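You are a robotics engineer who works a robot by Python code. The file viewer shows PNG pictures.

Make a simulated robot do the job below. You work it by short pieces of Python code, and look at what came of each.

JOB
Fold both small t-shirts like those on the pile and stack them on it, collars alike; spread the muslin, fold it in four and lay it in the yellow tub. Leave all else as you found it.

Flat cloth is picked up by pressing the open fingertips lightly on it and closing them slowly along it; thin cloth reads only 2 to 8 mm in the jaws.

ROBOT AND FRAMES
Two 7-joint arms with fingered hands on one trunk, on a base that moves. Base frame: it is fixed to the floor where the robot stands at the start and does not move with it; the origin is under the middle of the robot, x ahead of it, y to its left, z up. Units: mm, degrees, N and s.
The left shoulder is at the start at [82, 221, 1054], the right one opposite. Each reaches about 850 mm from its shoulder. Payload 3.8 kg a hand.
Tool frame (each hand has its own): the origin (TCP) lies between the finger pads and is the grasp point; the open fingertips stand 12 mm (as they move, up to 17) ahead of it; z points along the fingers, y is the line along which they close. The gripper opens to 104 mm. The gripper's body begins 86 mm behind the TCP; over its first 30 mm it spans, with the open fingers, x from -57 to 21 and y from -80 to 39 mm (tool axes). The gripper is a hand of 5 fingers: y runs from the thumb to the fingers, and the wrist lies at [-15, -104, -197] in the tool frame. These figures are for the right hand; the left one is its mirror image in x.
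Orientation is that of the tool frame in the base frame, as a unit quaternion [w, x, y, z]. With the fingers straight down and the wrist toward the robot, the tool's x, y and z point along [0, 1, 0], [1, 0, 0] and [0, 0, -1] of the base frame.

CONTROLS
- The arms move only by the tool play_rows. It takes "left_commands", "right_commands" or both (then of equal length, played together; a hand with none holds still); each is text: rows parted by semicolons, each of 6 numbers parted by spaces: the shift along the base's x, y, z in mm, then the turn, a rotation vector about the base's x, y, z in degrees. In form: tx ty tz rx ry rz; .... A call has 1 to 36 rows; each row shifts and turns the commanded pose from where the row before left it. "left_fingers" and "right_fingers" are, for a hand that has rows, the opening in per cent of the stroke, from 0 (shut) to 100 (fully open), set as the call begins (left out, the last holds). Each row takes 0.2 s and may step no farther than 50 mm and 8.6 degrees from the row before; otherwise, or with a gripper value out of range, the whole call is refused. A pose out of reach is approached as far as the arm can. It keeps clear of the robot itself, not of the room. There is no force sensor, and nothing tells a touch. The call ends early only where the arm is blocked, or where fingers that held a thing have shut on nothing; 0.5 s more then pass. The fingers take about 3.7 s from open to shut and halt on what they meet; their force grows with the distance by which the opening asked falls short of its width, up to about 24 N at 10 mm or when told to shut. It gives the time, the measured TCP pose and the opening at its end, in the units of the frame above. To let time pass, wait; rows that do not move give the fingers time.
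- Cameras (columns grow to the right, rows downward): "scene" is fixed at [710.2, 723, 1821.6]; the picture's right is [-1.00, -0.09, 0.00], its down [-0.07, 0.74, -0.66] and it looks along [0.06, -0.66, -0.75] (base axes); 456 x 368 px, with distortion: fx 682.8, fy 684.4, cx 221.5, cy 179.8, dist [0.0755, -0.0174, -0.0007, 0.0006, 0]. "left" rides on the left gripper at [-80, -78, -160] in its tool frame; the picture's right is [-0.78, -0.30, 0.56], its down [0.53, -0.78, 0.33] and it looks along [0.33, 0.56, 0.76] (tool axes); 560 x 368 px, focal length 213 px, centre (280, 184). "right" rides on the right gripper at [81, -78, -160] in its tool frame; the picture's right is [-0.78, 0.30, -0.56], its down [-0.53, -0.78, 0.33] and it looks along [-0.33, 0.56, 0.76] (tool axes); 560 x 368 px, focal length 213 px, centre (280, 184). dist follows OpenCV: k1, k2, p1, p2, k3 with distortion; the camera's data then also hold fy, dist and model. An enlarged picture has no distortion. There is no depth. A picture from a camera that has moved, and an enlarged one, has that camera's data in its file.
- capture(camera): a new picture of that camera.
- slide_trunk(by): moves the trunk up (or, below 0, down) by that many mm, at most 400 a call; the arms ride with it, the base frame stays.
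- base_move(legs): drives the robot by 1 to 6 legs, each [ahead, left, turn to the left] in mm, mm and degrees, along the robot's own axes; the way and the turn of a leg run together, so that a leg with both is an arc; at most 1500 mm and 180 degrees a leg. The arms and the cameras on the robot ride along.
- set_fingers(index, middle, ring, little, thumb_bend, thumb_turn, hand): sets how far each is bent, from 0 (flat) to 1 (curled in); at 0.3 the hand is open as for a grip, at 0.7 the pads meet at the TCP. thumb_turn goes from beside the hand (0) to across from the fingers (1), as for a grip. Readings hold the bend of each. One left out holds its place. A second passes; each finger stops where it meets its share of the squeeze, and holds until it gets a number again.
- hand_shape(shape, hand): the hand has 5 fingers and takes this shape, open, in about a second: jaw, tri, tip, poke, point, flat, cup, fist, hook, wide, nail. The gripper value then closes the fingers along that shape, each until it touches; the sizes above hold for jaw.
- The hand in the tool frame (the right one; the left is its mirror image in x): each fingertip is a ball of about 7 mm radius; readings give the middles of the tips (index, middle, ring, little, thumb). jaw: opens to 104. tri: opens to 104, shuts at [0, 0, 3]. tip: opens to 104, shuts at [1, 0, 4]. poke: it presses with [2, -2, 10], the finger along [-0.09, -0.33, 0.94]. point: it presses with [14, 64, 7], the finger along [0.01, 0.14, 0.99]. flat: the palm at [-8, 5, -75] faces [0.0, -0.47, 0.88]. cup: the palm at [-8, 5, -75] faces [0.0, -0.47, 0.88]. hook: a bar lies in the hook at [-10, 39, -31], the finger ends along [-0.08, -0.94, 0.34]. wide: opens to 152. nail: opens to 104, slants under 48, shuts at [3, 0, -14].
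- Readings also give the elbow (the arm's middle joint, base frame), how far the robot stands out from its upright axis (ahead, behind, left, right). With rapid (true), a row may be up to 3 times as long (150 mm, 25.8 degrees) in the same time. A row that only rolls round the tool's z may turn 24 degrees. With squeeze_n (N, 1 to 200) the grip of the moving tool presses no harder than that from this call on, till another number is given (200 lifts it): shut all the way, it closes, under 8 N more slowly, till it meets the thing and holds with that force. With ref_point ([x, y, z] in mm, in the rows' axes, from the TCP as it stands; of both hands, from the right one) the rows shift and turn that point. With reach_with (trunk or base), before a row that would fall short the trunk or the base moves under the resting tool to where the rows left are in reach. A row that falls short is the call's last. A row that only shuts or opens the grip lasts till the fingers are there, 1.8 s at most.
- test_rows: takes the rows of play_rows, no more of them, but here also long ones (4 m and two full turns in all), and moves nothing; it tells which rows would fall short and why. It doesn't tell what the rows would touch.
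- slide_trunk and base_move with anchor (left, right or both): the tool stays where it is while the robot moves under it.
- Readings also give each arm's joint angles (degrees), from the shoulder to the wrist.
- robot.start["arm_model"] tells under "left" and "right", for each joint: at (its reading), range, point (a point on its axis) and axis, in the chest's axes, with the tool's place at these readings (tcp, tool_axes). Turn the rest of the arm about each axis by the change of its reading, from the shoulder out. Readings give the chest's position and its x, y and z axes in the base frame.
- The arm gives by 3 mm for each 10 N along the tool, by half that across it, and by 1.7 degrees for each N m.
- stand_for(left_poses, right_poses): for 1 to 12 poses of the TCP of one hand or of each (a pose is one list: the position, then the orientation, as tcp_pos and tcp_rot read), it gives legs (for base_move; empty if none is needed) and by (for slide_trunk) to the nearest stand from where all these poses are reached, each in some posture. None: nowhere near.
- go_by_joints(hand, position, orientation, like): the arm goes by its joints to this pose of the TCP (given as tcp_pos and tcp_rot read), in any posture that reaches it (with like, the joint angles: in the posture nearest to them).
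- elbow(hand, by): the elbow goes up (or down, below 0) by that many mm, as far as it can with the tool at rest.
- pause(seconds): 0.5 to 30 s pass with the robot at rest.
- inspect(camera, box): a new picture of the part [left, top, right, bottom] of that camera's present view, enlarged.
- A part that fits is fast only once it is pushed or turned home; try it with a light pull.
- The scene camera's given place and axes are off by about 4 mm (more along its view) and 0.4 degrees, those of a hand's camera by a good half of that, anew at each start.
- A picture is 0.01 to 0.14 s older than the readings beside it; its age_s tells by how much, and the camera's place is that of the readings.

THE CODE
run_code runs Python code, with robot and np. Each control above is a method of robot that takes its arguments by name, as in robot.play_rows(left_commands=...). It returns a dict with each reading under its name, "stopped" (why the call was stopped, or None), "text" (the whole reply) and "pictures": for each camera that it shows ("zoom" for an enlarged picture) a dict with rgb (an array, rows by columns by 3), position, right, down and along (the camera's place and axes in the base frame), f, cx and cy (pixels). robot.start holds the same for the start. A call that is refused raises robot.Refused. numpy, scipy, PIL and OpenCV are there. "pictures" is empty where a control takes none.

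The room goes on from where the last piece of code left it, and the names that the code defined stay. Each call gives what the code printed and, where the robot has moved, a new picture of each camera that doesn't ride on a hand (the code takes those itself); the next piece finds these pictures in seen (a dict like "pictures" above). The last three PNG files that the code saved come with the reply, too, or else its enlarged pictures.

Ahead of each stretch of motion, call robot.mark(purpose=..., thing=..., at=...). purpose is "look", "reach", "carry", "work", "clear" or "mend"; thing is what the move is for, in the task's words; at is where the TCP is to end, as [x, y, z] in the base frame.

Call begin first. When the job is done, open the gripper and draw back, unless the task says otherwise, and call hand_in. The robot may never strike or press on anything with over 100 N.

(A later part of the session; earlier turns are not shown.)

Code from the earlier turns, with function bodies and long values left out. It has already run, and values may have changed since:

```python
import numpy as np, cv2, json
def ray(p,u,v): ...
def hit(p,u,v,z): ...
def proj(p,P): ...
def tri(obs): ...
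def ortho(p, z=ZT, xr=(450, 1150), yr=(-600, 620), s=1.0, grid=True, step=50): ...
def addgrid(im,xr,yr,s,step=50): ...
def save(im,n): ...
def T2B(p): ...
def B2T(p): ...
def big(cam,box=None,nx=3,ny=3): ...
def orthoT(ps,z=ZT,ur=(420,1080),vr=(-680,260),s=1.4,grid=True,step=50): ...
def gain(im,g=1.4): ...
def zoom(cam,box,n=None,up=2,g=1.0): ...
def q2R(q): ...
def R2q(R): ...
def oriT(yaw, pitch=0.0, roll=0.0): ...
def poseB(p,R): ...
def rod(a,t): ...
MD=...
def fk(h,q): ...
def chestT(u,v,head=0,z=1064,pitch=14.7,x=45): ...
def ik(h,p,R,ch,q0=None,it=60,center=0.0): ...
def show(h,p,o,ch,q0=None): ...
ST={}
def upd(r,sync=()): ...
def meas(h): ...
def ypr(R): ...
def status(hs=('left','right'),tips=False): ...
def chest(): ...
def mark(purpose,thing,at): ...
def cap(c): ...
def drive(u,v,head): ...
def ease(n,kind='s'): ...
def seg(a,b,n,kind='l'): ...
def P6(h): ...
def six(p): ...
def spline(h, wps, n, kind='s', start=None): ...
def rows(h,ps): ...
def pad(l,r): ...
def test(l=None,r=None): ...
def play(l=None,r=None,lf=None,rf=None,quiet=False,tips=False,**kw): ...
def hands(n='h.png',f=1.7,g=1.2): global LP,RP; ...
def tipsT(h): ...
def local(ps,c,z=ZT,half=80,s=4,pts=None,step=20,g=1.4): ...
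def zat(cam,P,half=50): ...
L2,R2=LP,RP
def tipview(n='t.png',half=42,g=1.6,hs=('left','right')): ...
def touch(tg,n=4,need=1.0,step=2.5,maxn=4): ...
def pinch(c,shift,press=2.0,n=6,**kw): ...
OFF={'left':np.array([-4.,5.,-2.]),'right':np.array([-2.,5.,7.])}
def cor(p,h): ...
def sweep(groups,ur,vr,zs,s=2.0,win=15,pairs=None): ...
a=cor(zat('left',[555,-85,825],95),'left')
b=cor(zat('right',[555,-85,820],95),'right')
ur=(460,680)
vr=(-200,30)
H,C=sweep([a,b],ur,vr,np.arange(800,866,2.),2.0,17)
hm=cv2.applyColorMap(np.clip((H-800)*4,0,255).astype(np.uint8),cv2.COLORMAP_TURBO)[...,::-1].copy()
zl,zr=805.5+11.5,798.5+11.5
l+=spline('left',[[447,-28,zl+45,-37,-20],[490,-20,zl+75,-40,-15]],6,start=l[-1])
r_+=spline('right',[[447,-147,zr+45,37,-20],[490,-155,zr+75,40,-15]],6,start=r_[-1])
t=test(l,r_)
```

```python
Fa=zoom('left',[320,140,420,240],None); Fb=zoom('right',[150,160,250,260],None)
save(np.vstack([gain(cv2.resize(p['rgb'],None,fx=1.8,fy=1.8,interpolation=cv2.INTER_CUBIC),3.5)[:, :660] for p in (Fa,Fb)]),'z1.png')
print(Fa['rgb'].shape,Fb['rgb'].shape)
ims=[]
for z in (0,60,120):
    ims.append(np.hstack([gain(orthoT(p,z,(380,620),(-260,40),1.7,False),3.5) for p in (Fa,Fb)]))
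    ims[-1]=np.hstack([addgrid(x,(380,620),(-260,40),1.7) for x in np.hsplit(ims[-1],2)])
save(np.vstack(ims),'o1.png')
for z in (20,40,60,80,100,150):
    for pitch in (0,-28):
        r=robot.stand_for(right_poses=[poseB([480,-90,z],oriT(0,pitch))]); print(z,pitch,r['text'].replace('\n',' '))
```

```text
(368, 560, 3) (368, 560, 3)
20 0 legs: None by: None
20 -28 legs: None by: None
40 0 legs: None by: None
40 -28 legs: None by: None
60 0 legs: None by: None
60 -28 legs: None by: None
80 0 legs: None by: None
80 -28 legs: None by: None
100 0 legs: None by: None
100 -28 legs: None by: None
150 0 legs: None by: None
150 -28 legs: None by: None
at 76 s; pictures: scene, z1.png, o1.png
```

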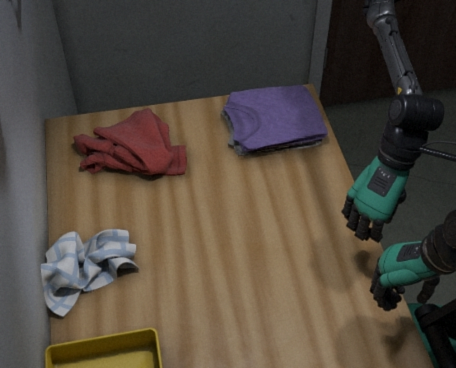

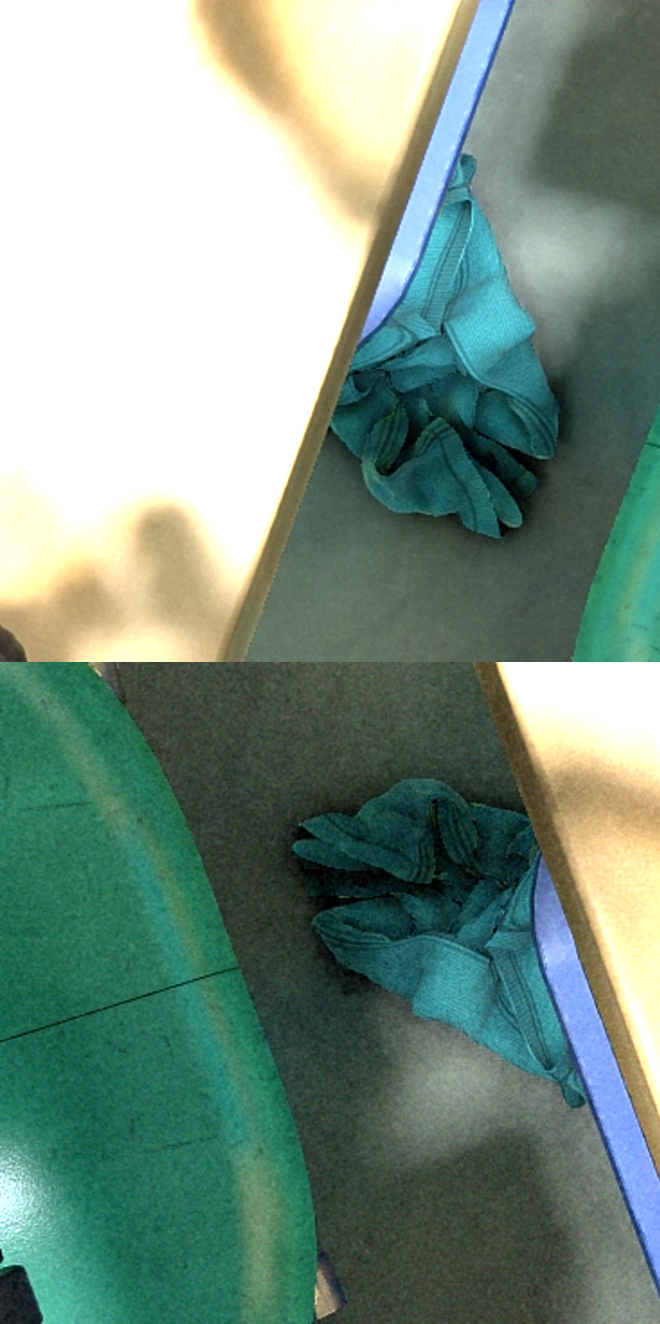

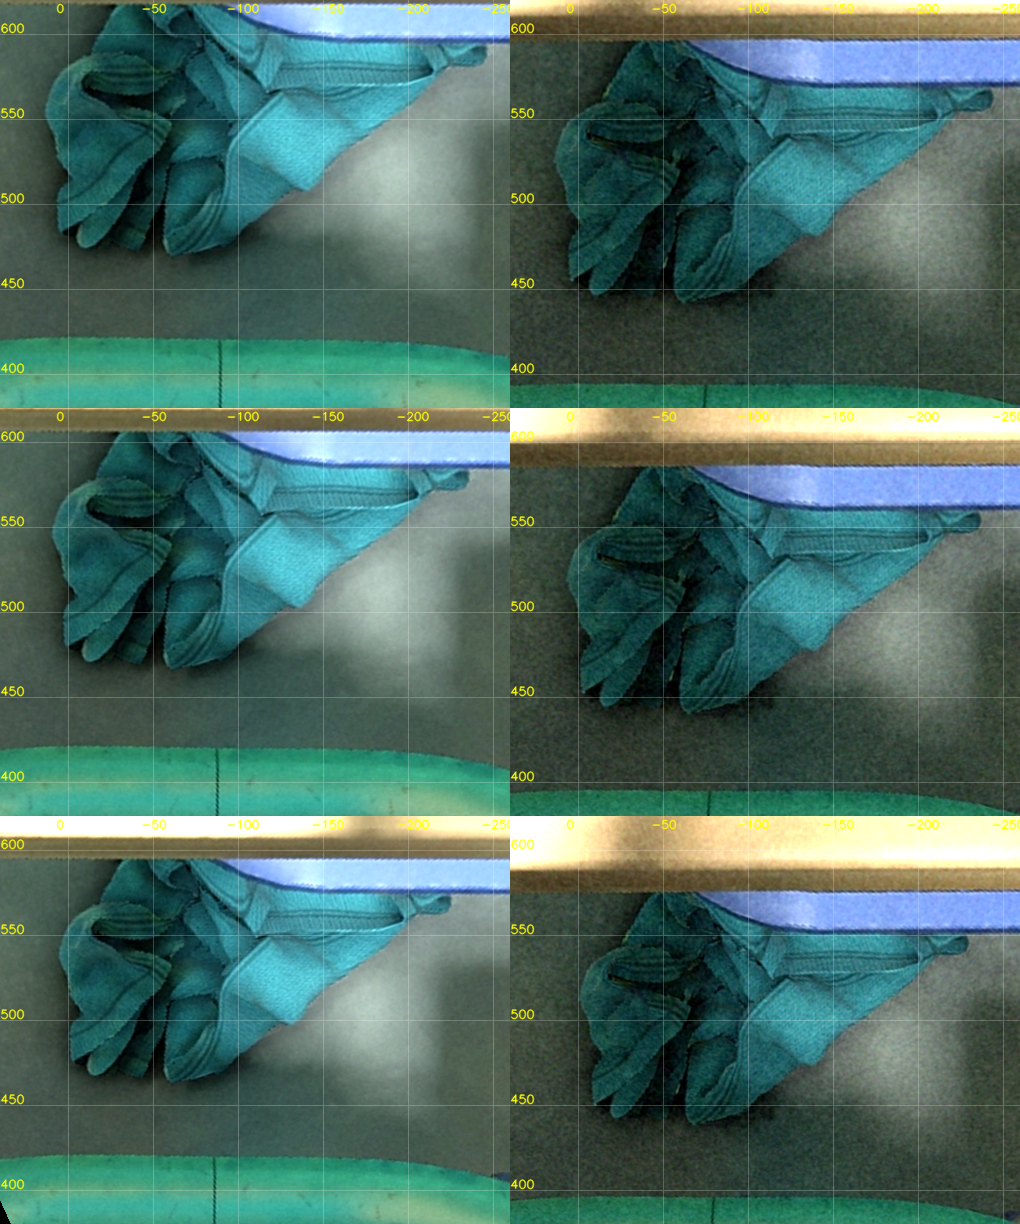

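```python
for z in (400,300,200,150,120,100,80,60):
    out=[]
    for yaw,pitch in ((0,-20),(90,-28),(180,-35),(-90,-28)):
        r=robot.stand_for(right_poses=[poseB([200,-500,z],oriT(yaw,pitch))]); out.append(r['text'].replace('\n',' '))
    print(z,out)
```

```text
400 ['legs: [] by: -200.0', 'legs: [] by: -200.0', 'legs: [] by: -200.0', 'legs: [] by: -200.0']
300 ['legs: [[-75.0, 0.0, 0.0]] by: -200.0', 'legs: [] by: -200.0', 'legs: [] by: -200.0', 'legs: [] by: -200.0']
200 ['legs: [[-150.0, -150.0, 0.0]] by: -200.0', 'legs: [[-150.0, -75.0, 0.0]] by: -200.0', 'legs: [[-150.0, -75.0, 0.0]] by: -200.0', 'legs: [[-75.0, -75.0, 0.0]] by: -200.0']
150 ['legs: None by: None', 'legs: None by: None', 'legs: None by: None', 'legs: None by: None']
120 ['legs: None by: None', 'legs: None by: None', 'legs: None by: None', 'legs: None by: None']
100 ['legs: None by: None', 'legs: None by: None', 'legs: None by: None', 'legs: None by: None']
80 ['legs: None by: None', 'legs: None by: None', 'legs: None by: None', 'legs: None by: None']
60 ['legs: None by: None', 'legs: None by: None', 'legs: None by: None', 'legs: None by: None']
at 76 s; pictures: scene
```

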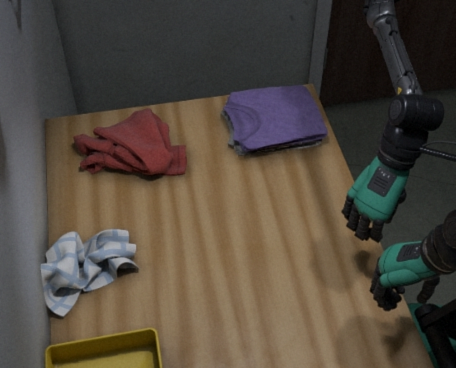

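```python
ims=[]
for z in (150,250):
    ims.append(np.hstack([addgrid(gain(orthoT(p,z,(-150,650),(-550,350),0.5,False),2.5),(-150,650),(-550,350),0.5,100) for p in (R2,RP,LP)]))
save(np.vstack(ims),'o1.png')
save(addgrid(gain(orthoT(R2,0,(-500,1100),(-700,1500),0.5,False),2.5),(-500,1100),(-700,1500),0.5,200),'o2.png')
```

```text
at 76 s; pictures: o1.png, o2.png
```

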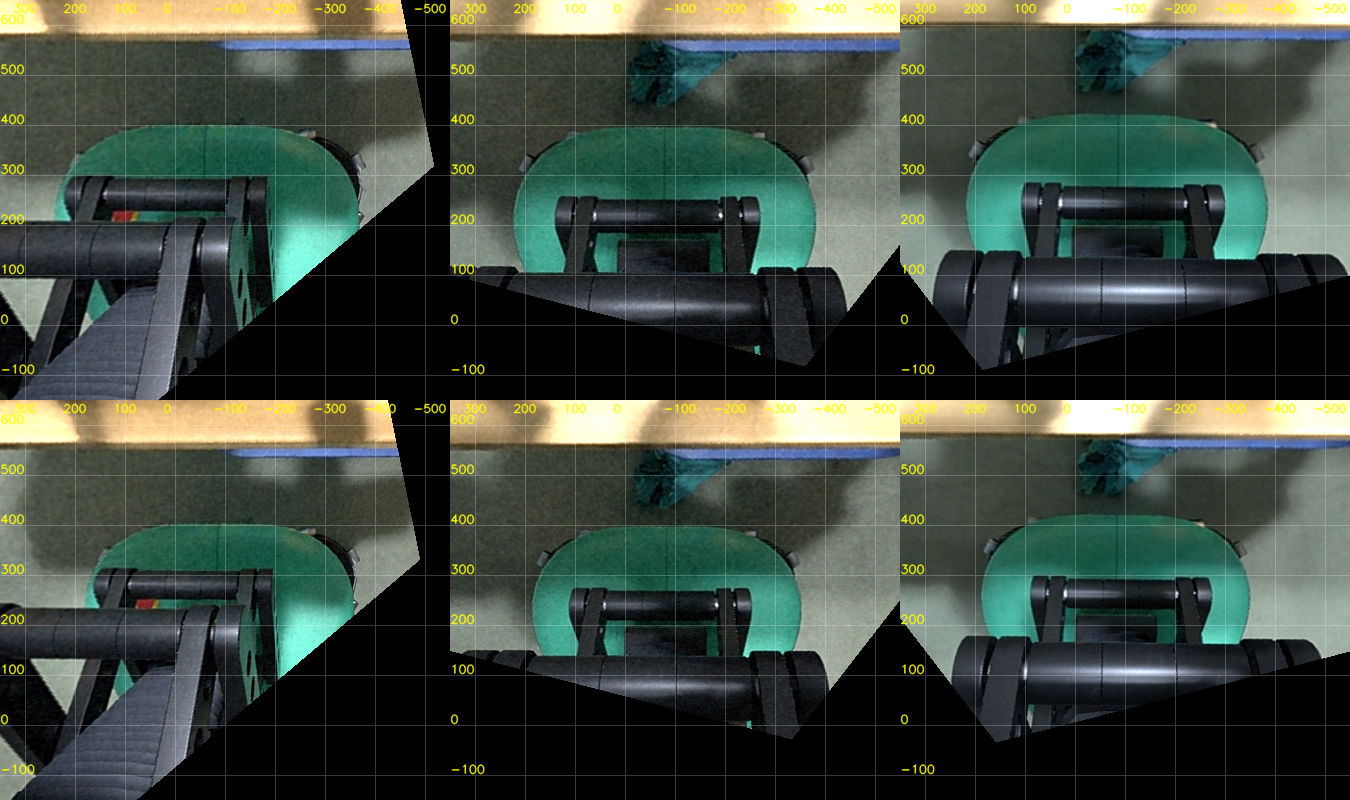

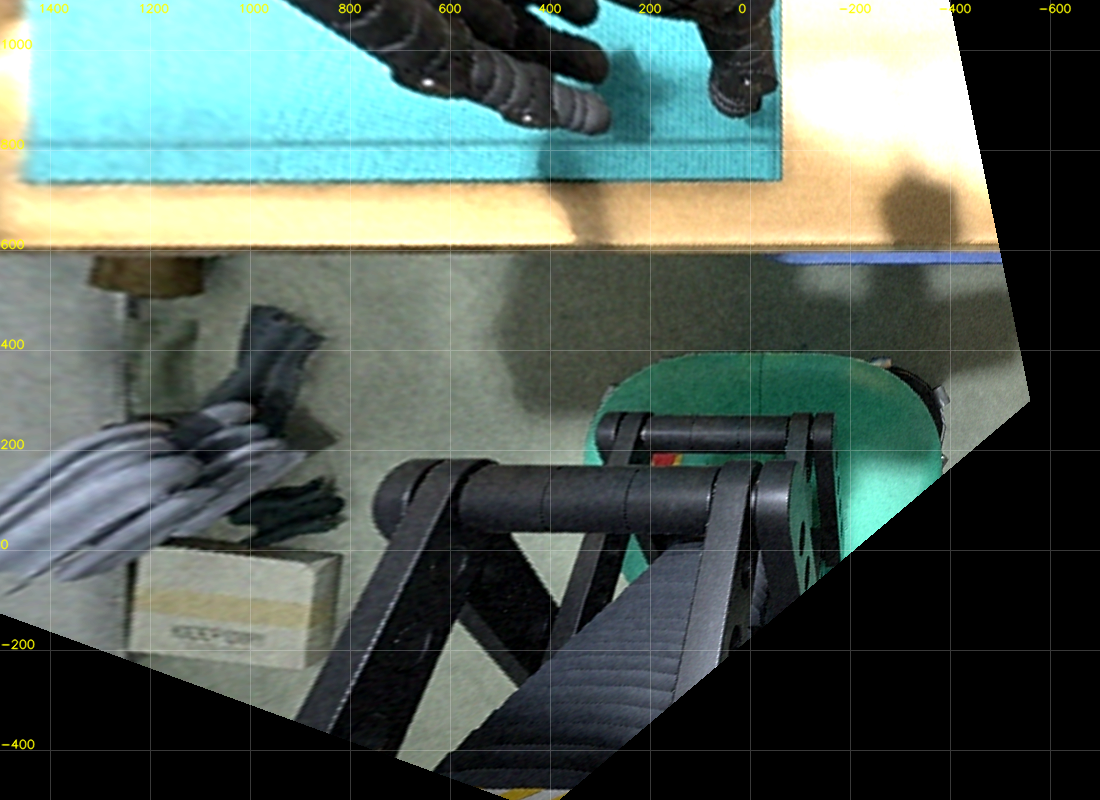

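```python
leg=drive(80,-45,60); print(leg)
mark('mend','teal t-shirt fallen to the floor',[300,190,886])
r=upd(robot.base_move(legs=[leg]),('left','right')); status(); print(r['stands out'])
hands(g=1.6)
def chest_at(s,u,v,head):
    # s: trunk slide from the start height
    pit=14.7-9.5*s/130; hx,hz,Lh=-27.,793.+s,280.
    return chestT(u,v,head,hz+Lh*np.cos(np.radians(pit)),pit,hx+Lh*np.sin(np.radians(pit)))
ch=chest(); print(ch[0]+ch[1]@MD['right']['pt'][1])
q=ST['right_joint angles']
for p,o in (([330,150,800],(85,-15)),([330,120,680],(65,-10)),([350,30,540],(35,-10)),([400,-40,440],(0,-15)),([410,-45,390],(0,-20))):
    q=show('right',p,o,ch,q)
```

```text
[-67.42820389170723, 87.6527752554451, 60.09999999999999]
t 79.5 stopped None base [ 83. -43.] 60.4 chest [  79.  -47. 1202.] [-273.0, 183.0]
  left [180.5 259.8 893.1] [ 20.6 -15.1  -0.3] dev [0. 0. 0.] w 21.3 q [  92.   50. -105.  136.   58.  -65.   54.] elb [-170.  381. 1178.]
  right [297.9 191.2 885.7] [ 99.9 -14.9  -0.1] dev [0. 0. 0.] w 19.9 q [ 80.  53. -96. 137.  54. -69.  49.] elb [ 573.  -64. 1145.]
[390.0, 380.0, 490.0, 490.0]
[ 290.56929729 -121.96666539 1198.37448   ]
right [330, 150, 800] (85, -15) err 0 marg 8 [ 63.  61. -98. 136.  33. -66.  62.] [ 569. -120. 1107.]
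right [330, 120, 680] (65, -10) err 0 marg 22 [ 39.  55. -97. 122.   2. -64.  89.] [ 536. -143. 1039.]
right [350, 30, 540] (35, -10) err 0 marg 47 [ 15.  47. -88.  97. -15. -62. 121.] [ 478. -182.  980.]
right [400, -40, 440] (0, -15) err 0 marg 36 [ -1.  35. -64.  68. -11. -48. 136.] [ 411. -206.  944.]
right [410, -45, 390] (0, -20) err 0 marg 42 [  2.  25. -58.  44.  -8. -30. 128.] [ 378. -169.  922.]
at 80 s; pictures: scene, h.png
```

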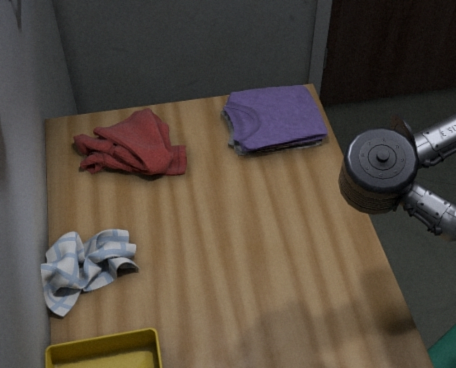

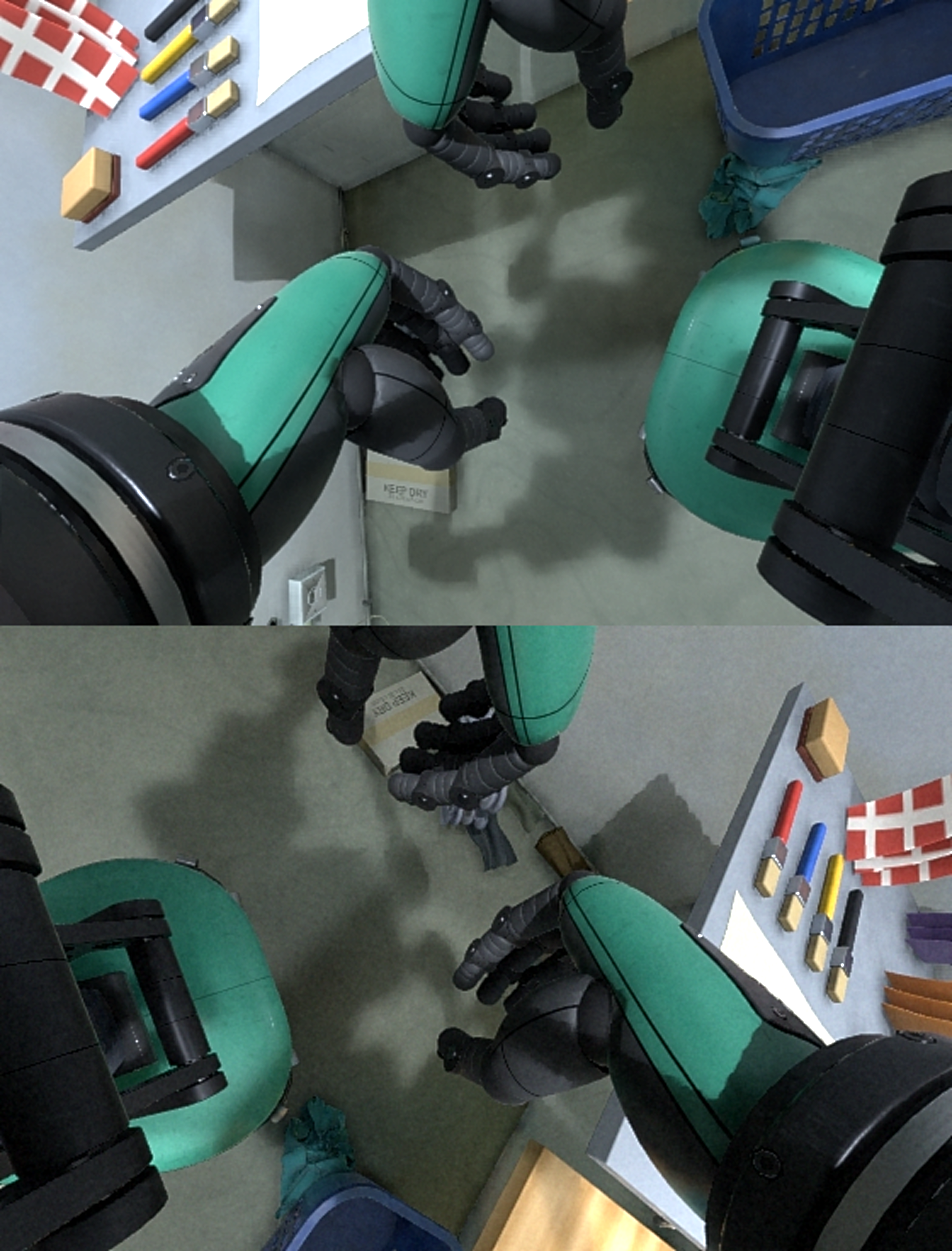

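```python
Fc=zat('left',[520,-70,30],45); Fd=zat('right',[520,-70,30],50)
save(np.vstack([gain(cv2.resize(p['rgb'],None,fx=1.8,fy=1.8,interpolation=cv2.INTER_CUBIC),g)[:, :990] for p,g in ((Fc,2.5),(Fd,3.5))]),'z1.png')
r_=spline('right',[[315,150,790,85,-15],[315,110,670,62,-10],[335,30,540,32,-10],[385,-35,440,0,-15],[400,-45,400,0,-18]],22)
t=test(None,r_)
```

```text
right 22 max step 35.0 mm 8.0 deg
right hand would fall short: row 12, 13, 14, 15, 16, 17, 18, 19, 20, 21, 22 (row 12: the arm would meet the robot's body; short by 33.0 mm and 6.0 degrees; another posture of the arm reaches the last pose; with reach_with the robot looks for a place from which the rows are in reach)
right fingertips at the last pose, as now bent (base frame): [[409.0, 76.0, 391.0], [414.0, 59.0, 391.0], [421.0, 43.0, 395.0], [430.0, 31.0, 405.0], [379.0, 61.0, 403.0]]
at 80 s; pictures: scene, z1.png
```

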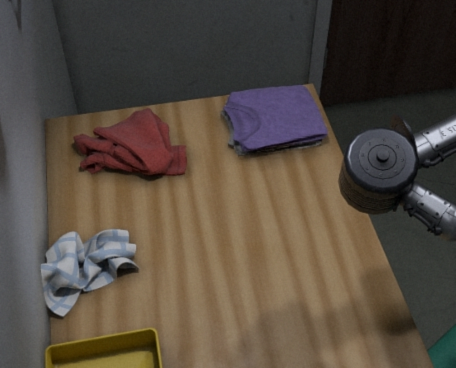

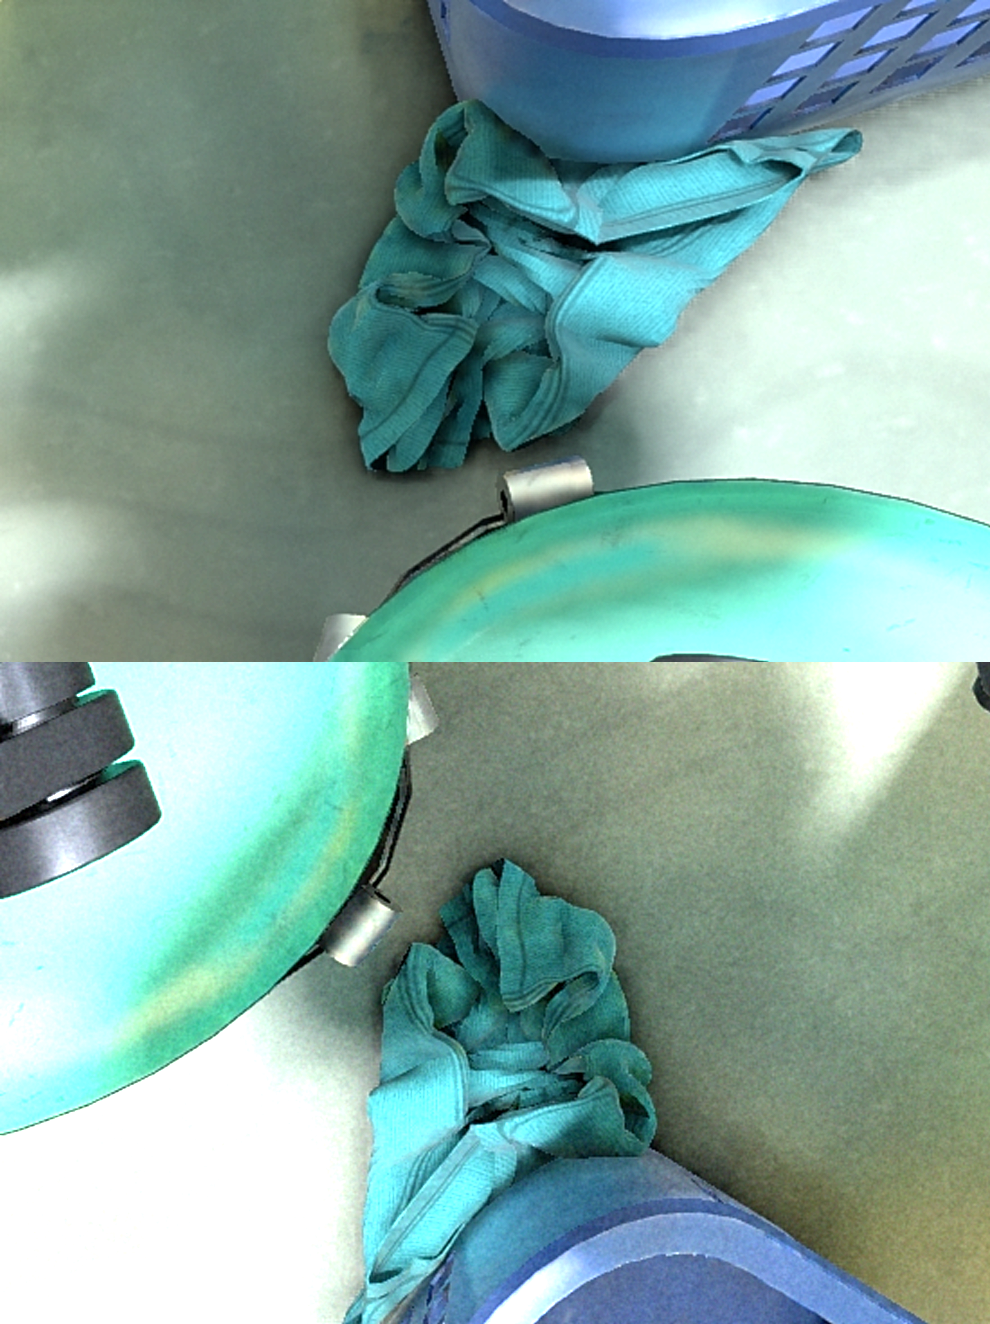

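```python
cd={'cuff':((475,327),(507,1008)),'collartip':((597,240),(478,1135)),'neckR':((808,172),(370,1281)),'nearL':((368,468),(503,860)),'nearR':((503,449),(415,944)),'farloop':((447,180),(595,1079)),'seam':((553,320),(462,1050))}
for n,(a,b) in cd.items():
    X,e=tri([(Fc,a[0]/1.8,a[1]/1.8),(Fd,b[0]/1.8,(b[1]-662)/1.8)]); print(n,B2T(X).round(),e)
for w in ([[325,190,790,85,-15],[345,170,670,65,-12],[385,90,540,35,-12],[410,0,440,5,-15],[415,-30,400,0,-18]],
          [[330,200,790,90,-10],[365,200,670,75,-8],[410,110,540,45,-10],[425,10,440,10,-15],[420,-30,400,0,-18]]):
    r_=spline('right',w,24); t=test(None,r_)
```

```text
cuff [478. -32. 185.] [11.1, 11.1]
collartip [ 540. -113.   87.] [10.8, 10.8]
neckR [ 529. -185.  125.] [9.2, 9.2]
nearL [435.  18. 141.] [11.6, 11.6]
nearR [418. -31. 178.] [11.8, 11.8]
farloop [473.   5. 376.] [11.4, 11.4]
seam [487. -72. 135.] [9.5, 9.5]
right 24 max step 31.4 mm 6.2 deg
every row is in reach
right fingertips at the last pose, as now bent (base frame): [[419.0, 94.0, 391.0], [424.0, 78.0, 391.0], [431.0, 62.0, 395.0], [440.0, 50.0, 405.0], [389.0, 80.0, 403.0]]
right 24 max step 35.6 mm 6.3 deg
every row is in reach
right fingertips at the last pose, as now bent (base frame): [[424.0, 95.0, 391.0], [429.0, 79.0, 391.0], [436.0, 63.0, 395.0], [445.0, 51.0, 406.0], [394.0, 81.0, 403.0]]
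at 80 s; pictures: scene
```

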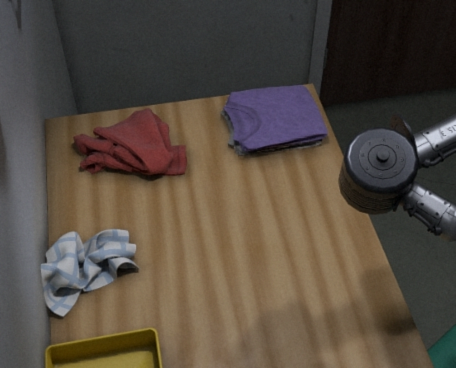

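```python
r_=spline('right',[[325,190,790,85,-15],[345,170,670,65,-12],[383,90,540,35,-12],[405,0,440,5,-15],[410,-35,395,0,-18]],24)
mark('mend','teal t-shirt fallen to the floor',[410,-35,395])
play(None,r_,rf=90); hands(g=1.8)
Fe=zat('right',[520,-60,30],75); save(gain(cv2.resize(Fe['rgb'],None,fx=2,fy=2,interpolation=cv2.INTER_CUBIC),2.8),'z1.png')
```

```text
t 84.9 stopped None base [ 83. -43.] 60.3 chest [  79.  -46. 1202.] [-273.0, 183.0]
  right [409.9 -35.  394.8] [  0.2 -18.    0.2] dev [-0.1 -0.  -0.2] w 95.2 q [ 16.  28. -92.  46.   1. -35. 150.] elb [ 411. -133.  931.]
at 85 s; pictures: scene, h.png, z1.png
```

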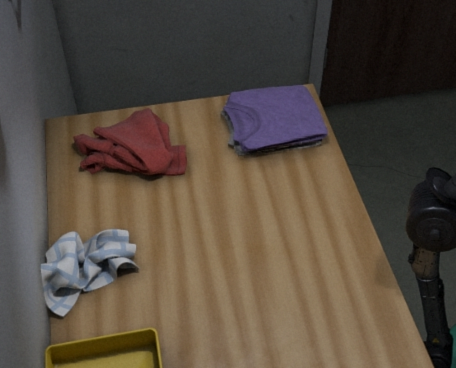

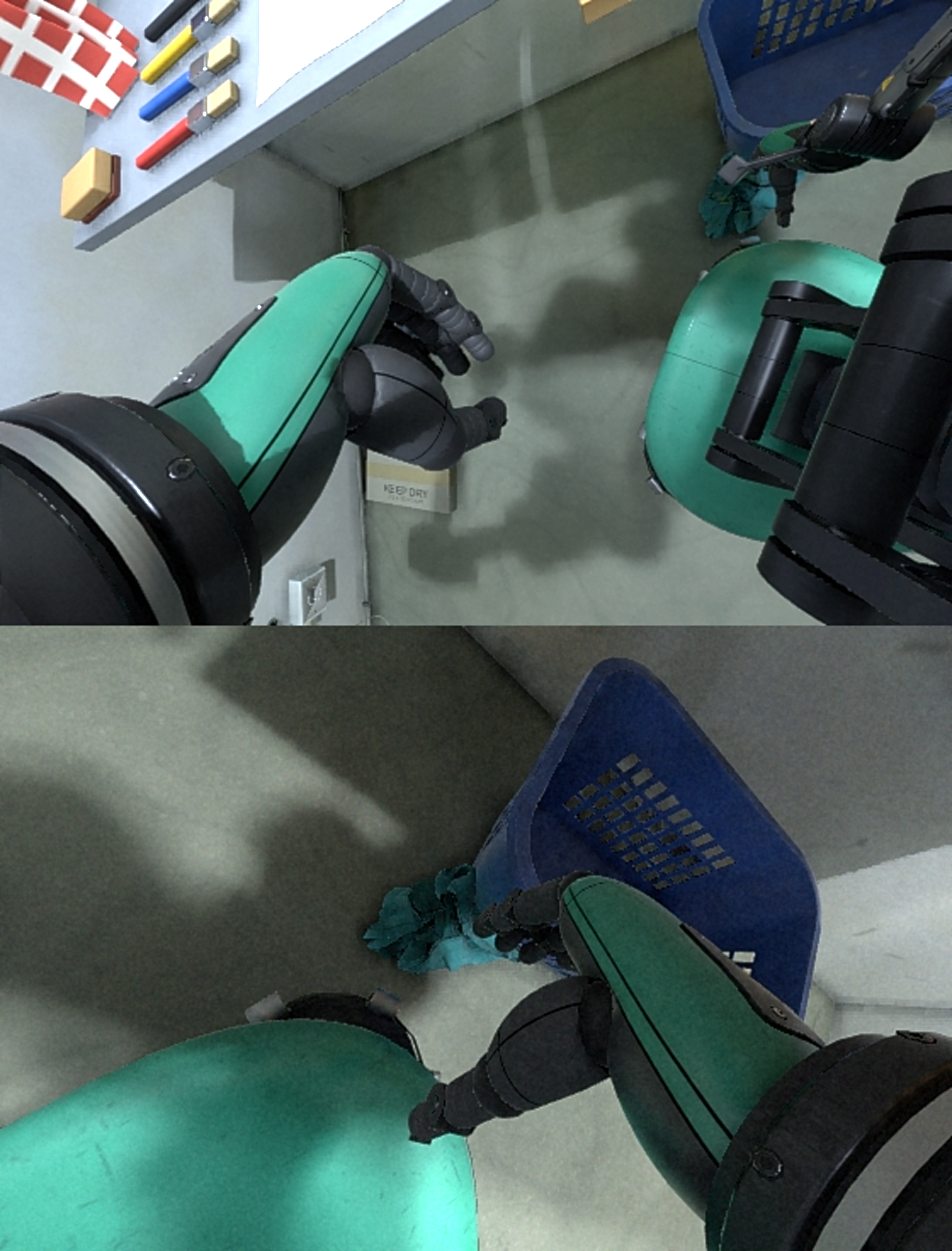

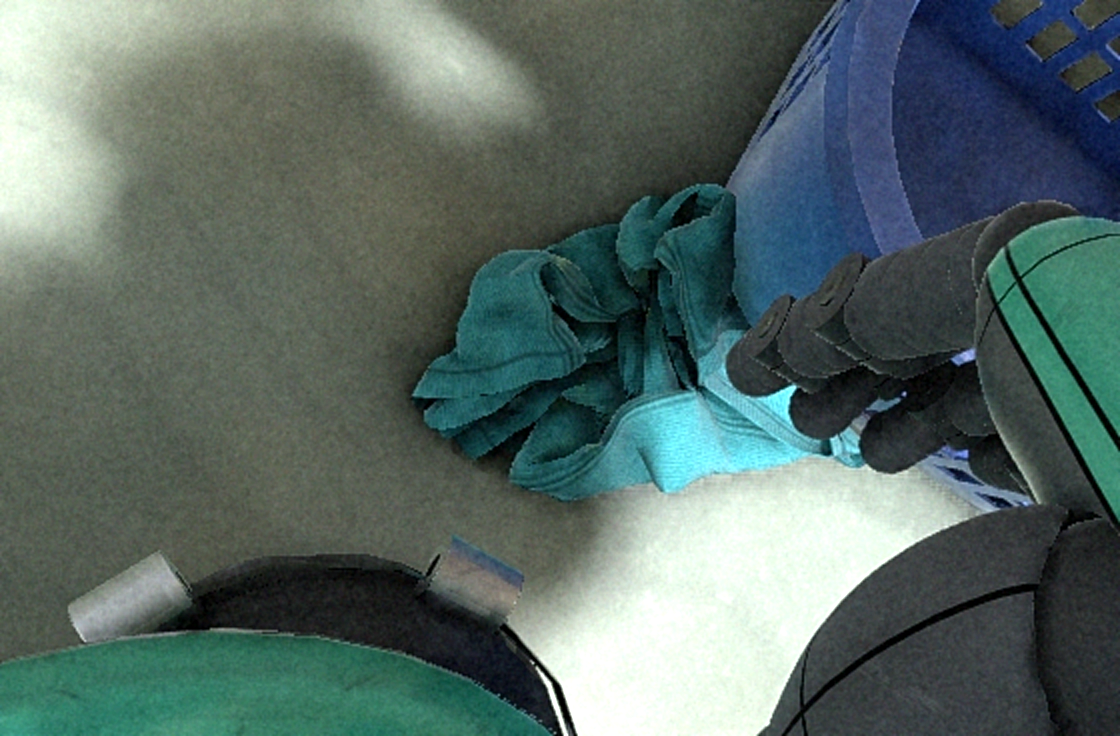

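```python
leg=drive(-25,-45,60.3); print(leg)
upd(robot.base_move(legs=[leg]),('left','right')); status()
r=upd(robot.slide_trunk(by=-273),('left','right')); status(); print(r['stands out'],ST['chest axes'])
ch=chest(); print('shoulder',ch[0]+ch[1]@MD['right']['pt'][1])
hands(g=1.8)
Ff=zat('right',[520,-60,30],85); save(gain(cv2.resize(Ff['rgb'],None,fx=2,fy=2,interpolation=cv2.INTER_CUBIC),2.8),'z1.png')
```

```text
[-55.520538211082716, 93.19430567676709, 0.0]
t 86.6 stopped None base [-29. -46.] 60.0 chest [ -30.  -50. 1202.] [-273.0, 183.0]
  left [ 71.3 256.7 893.1] [ 20.6 -15.   -0.4] dev [0. 0. 0.] w 21.3 q [  92.   50. -105.  136.   58.  -65.   54.] elb [-278.  377. 1178.]
  right [301.8 -37.8 395.2] [  0.3 -17.8   0.1] dev [0. 0. 0.] w 95.2 q [ 16.  28. -92.  46.   1. -35. 150.] elb [ 303. -137.  931.]
t 88.7 stopped None base [-29. -46.] 60.0 chest [  -7.  -12. 1072.] [-150.0, 306.0]
  left [ 72.  256.5 765.8] [ 20.5 -15.9  -1. ] dev [0. 0. 0.] w 21.3 q [  96.   52. -102.  144.   55.  -71.   58.] elb [-265.  411. 1030.]
  right [302.7 -37.  272.8] [  0.2 -18.   -0. ] dev [0. 0. 0.] w 95.2 q [ 20.  33. -90.  56.  -6. -40. 154.] elb [ 336. -131.  804.]
[390.0, 380.0, 490.0, 420.0] [[0.2331, 0.9421, -0.2409], [-0.9707, 0.2402, 0.0], [0.0579, 0.2339, 0.9705]]
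shoulder [ 203.89504331  -88.41122629 1063.15446   ]
at 89 s; pictures: scene, h.png, z1.png
```

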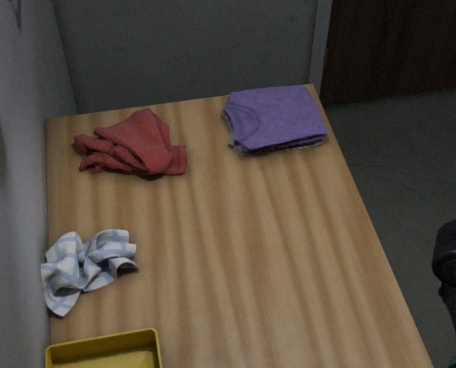

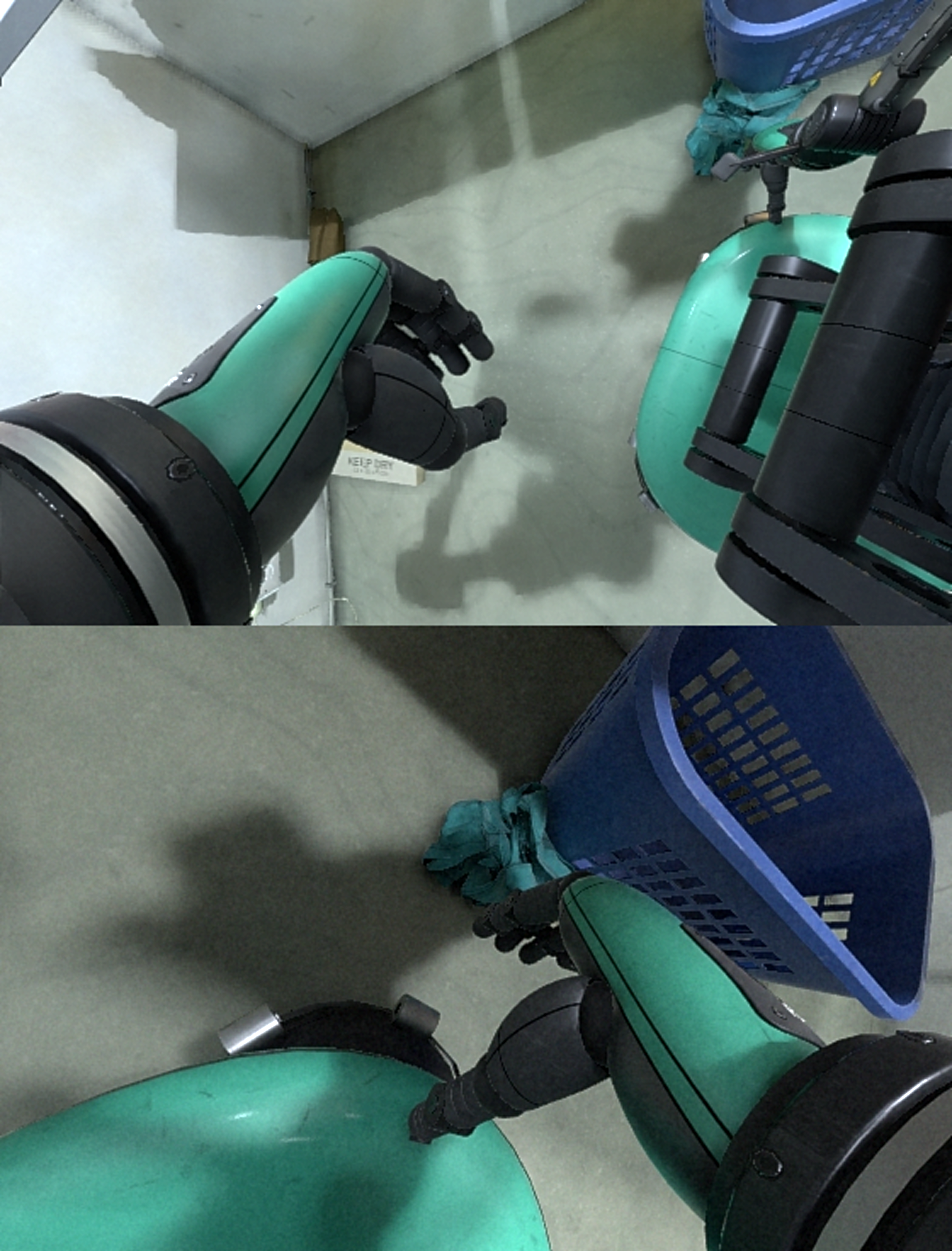

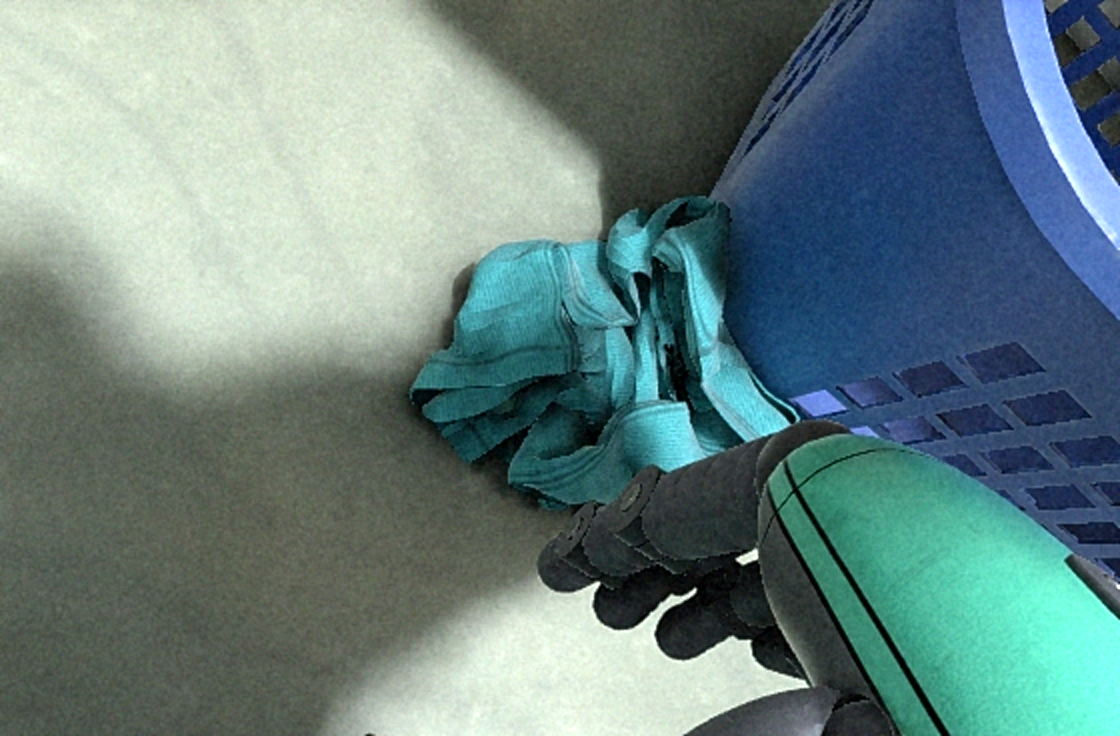

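```python
print(r['text'][-700:])
cd={'cuff':((583,355),(579,350)),'collartip':((699,384),(703,384)),'nearL':((413,396),(412,388)),'nearR':((509,479),(508,483)),'farloop':((662,240),(663,240)),'seam':((622,410),(624,408)),'top1':((556,257),(560,246)),'fl':((474,459),(472,464)),'fartop':((722,188),(719,202))}
for n,(a,b) in cd.items():
    X,e=tri([(Fe,a[0]/2,a[1]/2),(Ff,b[0]/2,b[1]/2)]); print(n,B2T(X).round(),e)
save(np.hstack([addgrid(gain(orthoT(p,40,(400,680),(-200,60),2.2,False),2.8),(400,680),(-200,60),2.2,20) for p in (Fe,Ff)]),'o1.png')
```

```text
p_width: 95.2
right_shape: jaw
right_bend: [0.34, 0.34, 0.34, 0.34, 0.33, 0.98]
right_fingertips: [[6.0, 53.9, 3.4], [-11.4, 54.2, 3.7], [-28.0, 54.1, 0.2], [-42.9, 53.1, -16.7], [1.1, -53.9, 3.6]]
right_joint angles: [20.0, 33.4, -89.9, 56.5, -5.7, -39.6, 153.9]
right_elbow: [358.9, -35.1, 803.8]
right hand out of reach, approached as far as the arm can: row 1 (row 1: the arm would meet the robot's body; short by 150.0 mm and 0.0 degrees)
trunk travel left (down, up): [-150.0, 306.0]
robot x, y, heading: [-15.1, -52.4, 75.8]
stands out: [390.0, 380.0, 490.0, 420.0]
chest position: [-3.6, -13.8, 1072.5]
chest axes: [[0.2331, 0.9421, -0.2409], [-0.9707, 0.2402, 0.0], [0.0579, 0.2339, 0.9705]]
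cuff [530. -61.  40.] [1.7, 1.7]
collartip [ 544. -118.   67.] [0.1, 0.1]
nearL [468.  -3.  15.] [0.6, 0.6]
nearR [457. -68.  17.] [0.4, 0.4]
farloop [602. -64.  57.] [0.1, 0.1]
seam [514. -93.  51.] [0.5, 0.5]
top1 [562. -22.  51.] [0.5, 0.5]
fl [457. -49.   7.] [0.6, 0.6]
fartop [652. -81.  51.] [1.6, 1.6]
at 89 s; pictures: o1.png
```

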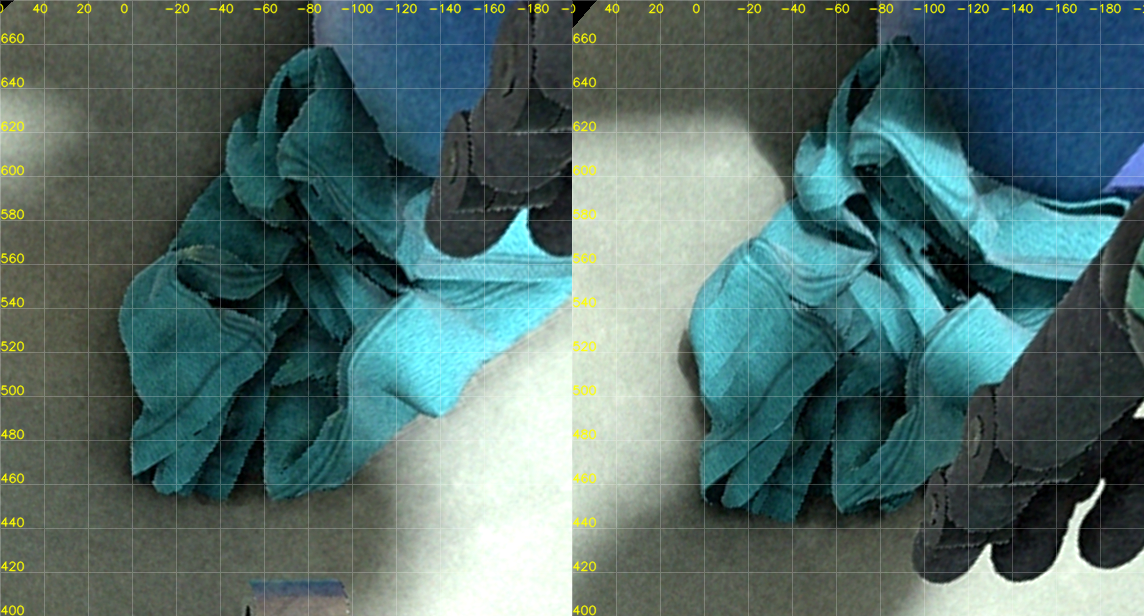

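```python
play(None,spline('right',[[385,-45,270,0,-18]],5))
r=upd(robot.slide_trunk(by=-150),('left','right')); status(); print(r['stands out'],ST['chest axes']); print([x for x in r['text'].split('\n') if 'reach' in x])
ch=chest(); SH=ch[0]+ch[1]@MD['right']['pt'][1]; print('shoulder',SH)
hands(g=1.8)
```

```text
t 90.7 stopped None base [-29. -46.] 60.0 chest [  -7.  -11. 1072.] [-150.0, 306.0]
  right [383.9 -45.3 269.5] [  0.2 -17.9  -0.1] dev [-1.1 -0.3 -0.5] w 95.2 q [ 22.  36. -88.  48.  -1. -28. 148.] elb [ 352. -128.  812.]
t 93.1 stopped None base [-29. -46.] 60.0 chest [ 32.  56. 890.] [0.0, 456.0]
  left [ 63.  237.7 519.1] [ 15.9 -28.3 -12.8] dev [0. 0. 0.] w 21.3 q [ 82.  53. -89. 144.  53. -78.  53.] elb [-251.  439.  745.]
  right [384.7 -45.4 119.6] [  0.  -17.8   0.3] dev [0. 0. 0.] w 95.2 q [ -3.  29. -20.  70. -17. -30. 108.] elb [ 296. -194.  637.]
[380.0, 380.0, 480.0, 440.0] [[0.2062, 0.8338, -0.5121], [-0.9707, 0.2402, 0.0001], [0.1231, 0.4971, 0.8589]]
[]
shoulder [241.04592219 -23.40671594 870.07051   ]
at 93 s; pictures: scene, h.png
```

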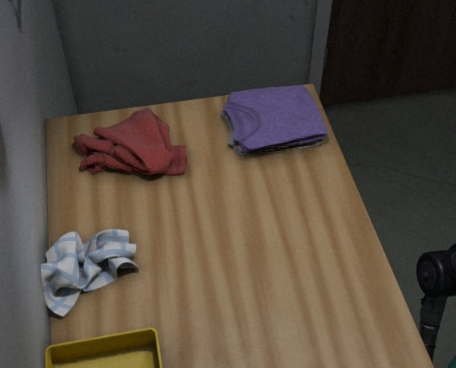

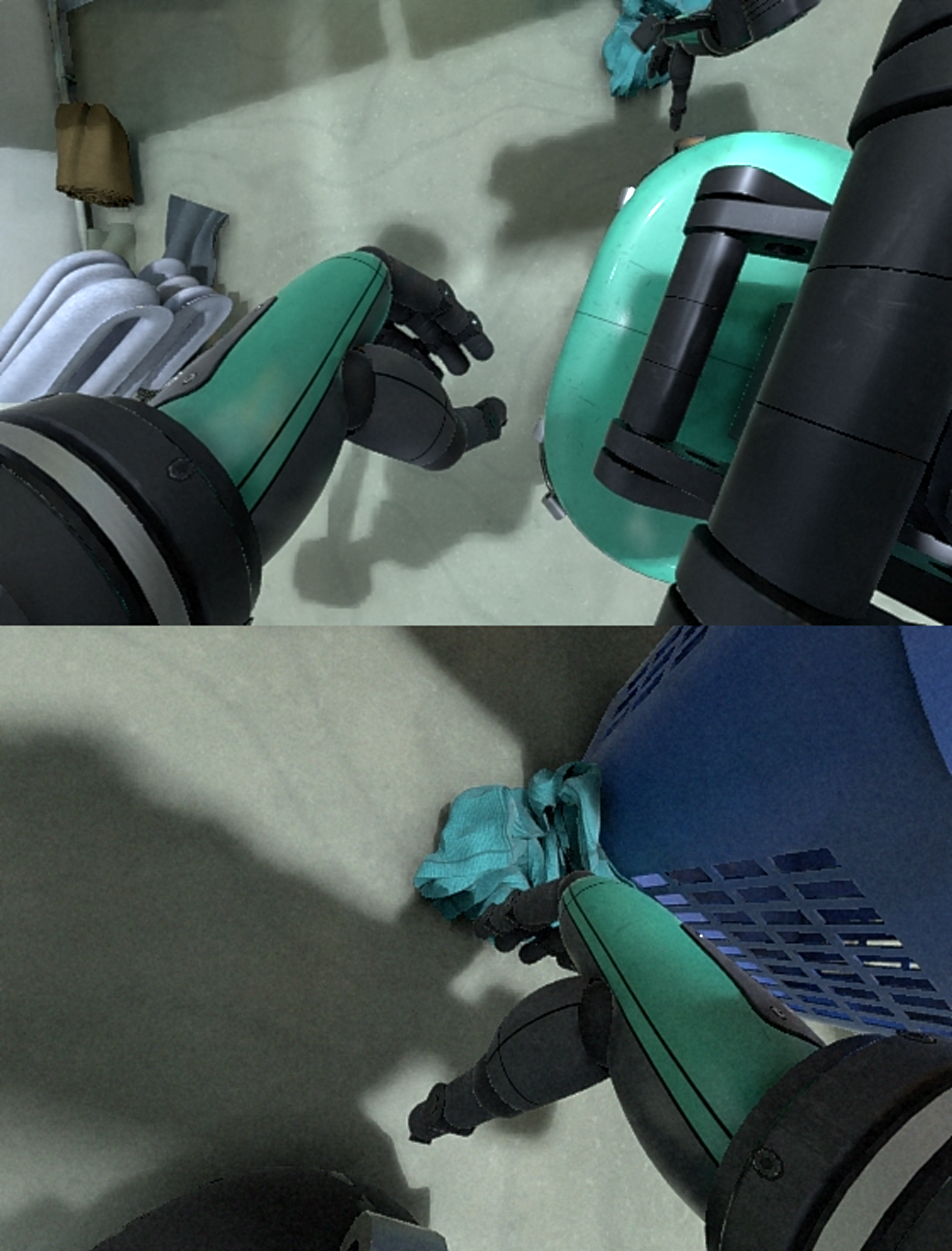

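```python
for z in (55,45,40,35):
    t=robot.test_rows(right_commands=rows('right',spline('right',[[388,-35,z,0,-18]],4))[0]); print(z,t['text'].split('\n')[0])
leg=drive(94,-30,60); print(leg)
r=upd(robot.base_move(legs=[leg]),('left','right')); status(); print(r['stands out'])
ch=chest(); SH=ch[0]+ch[1]@MD['right']['pt'][1]; print('shoulder',SH)
hands(g=1.8)
z=zoom('scene',[370,240,456,368],'z1.png',g=2)
```

```text
55 every row is in reach
45 every row is in reach
40 every row is in reach
35 right hand would fall short: row 4 (row 4: the arm is stretched; short by 4.0 mm and 0.0 degrees; no clear posture reaches the last pose from here; with reach_with the robot looks for a place from which the rows are in reach)
[75.61926028273156, -98.16637498051668, 0.0]
t 94.6 stopped None base [ 95. -31.] 60.3 chest [155.  72. 890.] [0.0, 456.0]
  left [184.5 252.7 518.1] [ 16.  -28.4 -12.9] dev [0. 0. 0.] w 21.3 q [ 82.  53. -89. 144.  53. -78.  53.] elb [-129.  452.  744.]
  right [505.9 -30.3 119.4] [  0.1 -17.9   0.4] dev [0. 0. 0.] w 95.2 q [ -3.  29. -20.  70. -17. -30. 108.] elb [ 418. -179.  638.]
[380.0, 380.0, 480.0, 440.0]
shoulder [363.8123666  -7.2668679 869.54633  ]
at 95 s; pictures: scene, h.png, z1.png
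```

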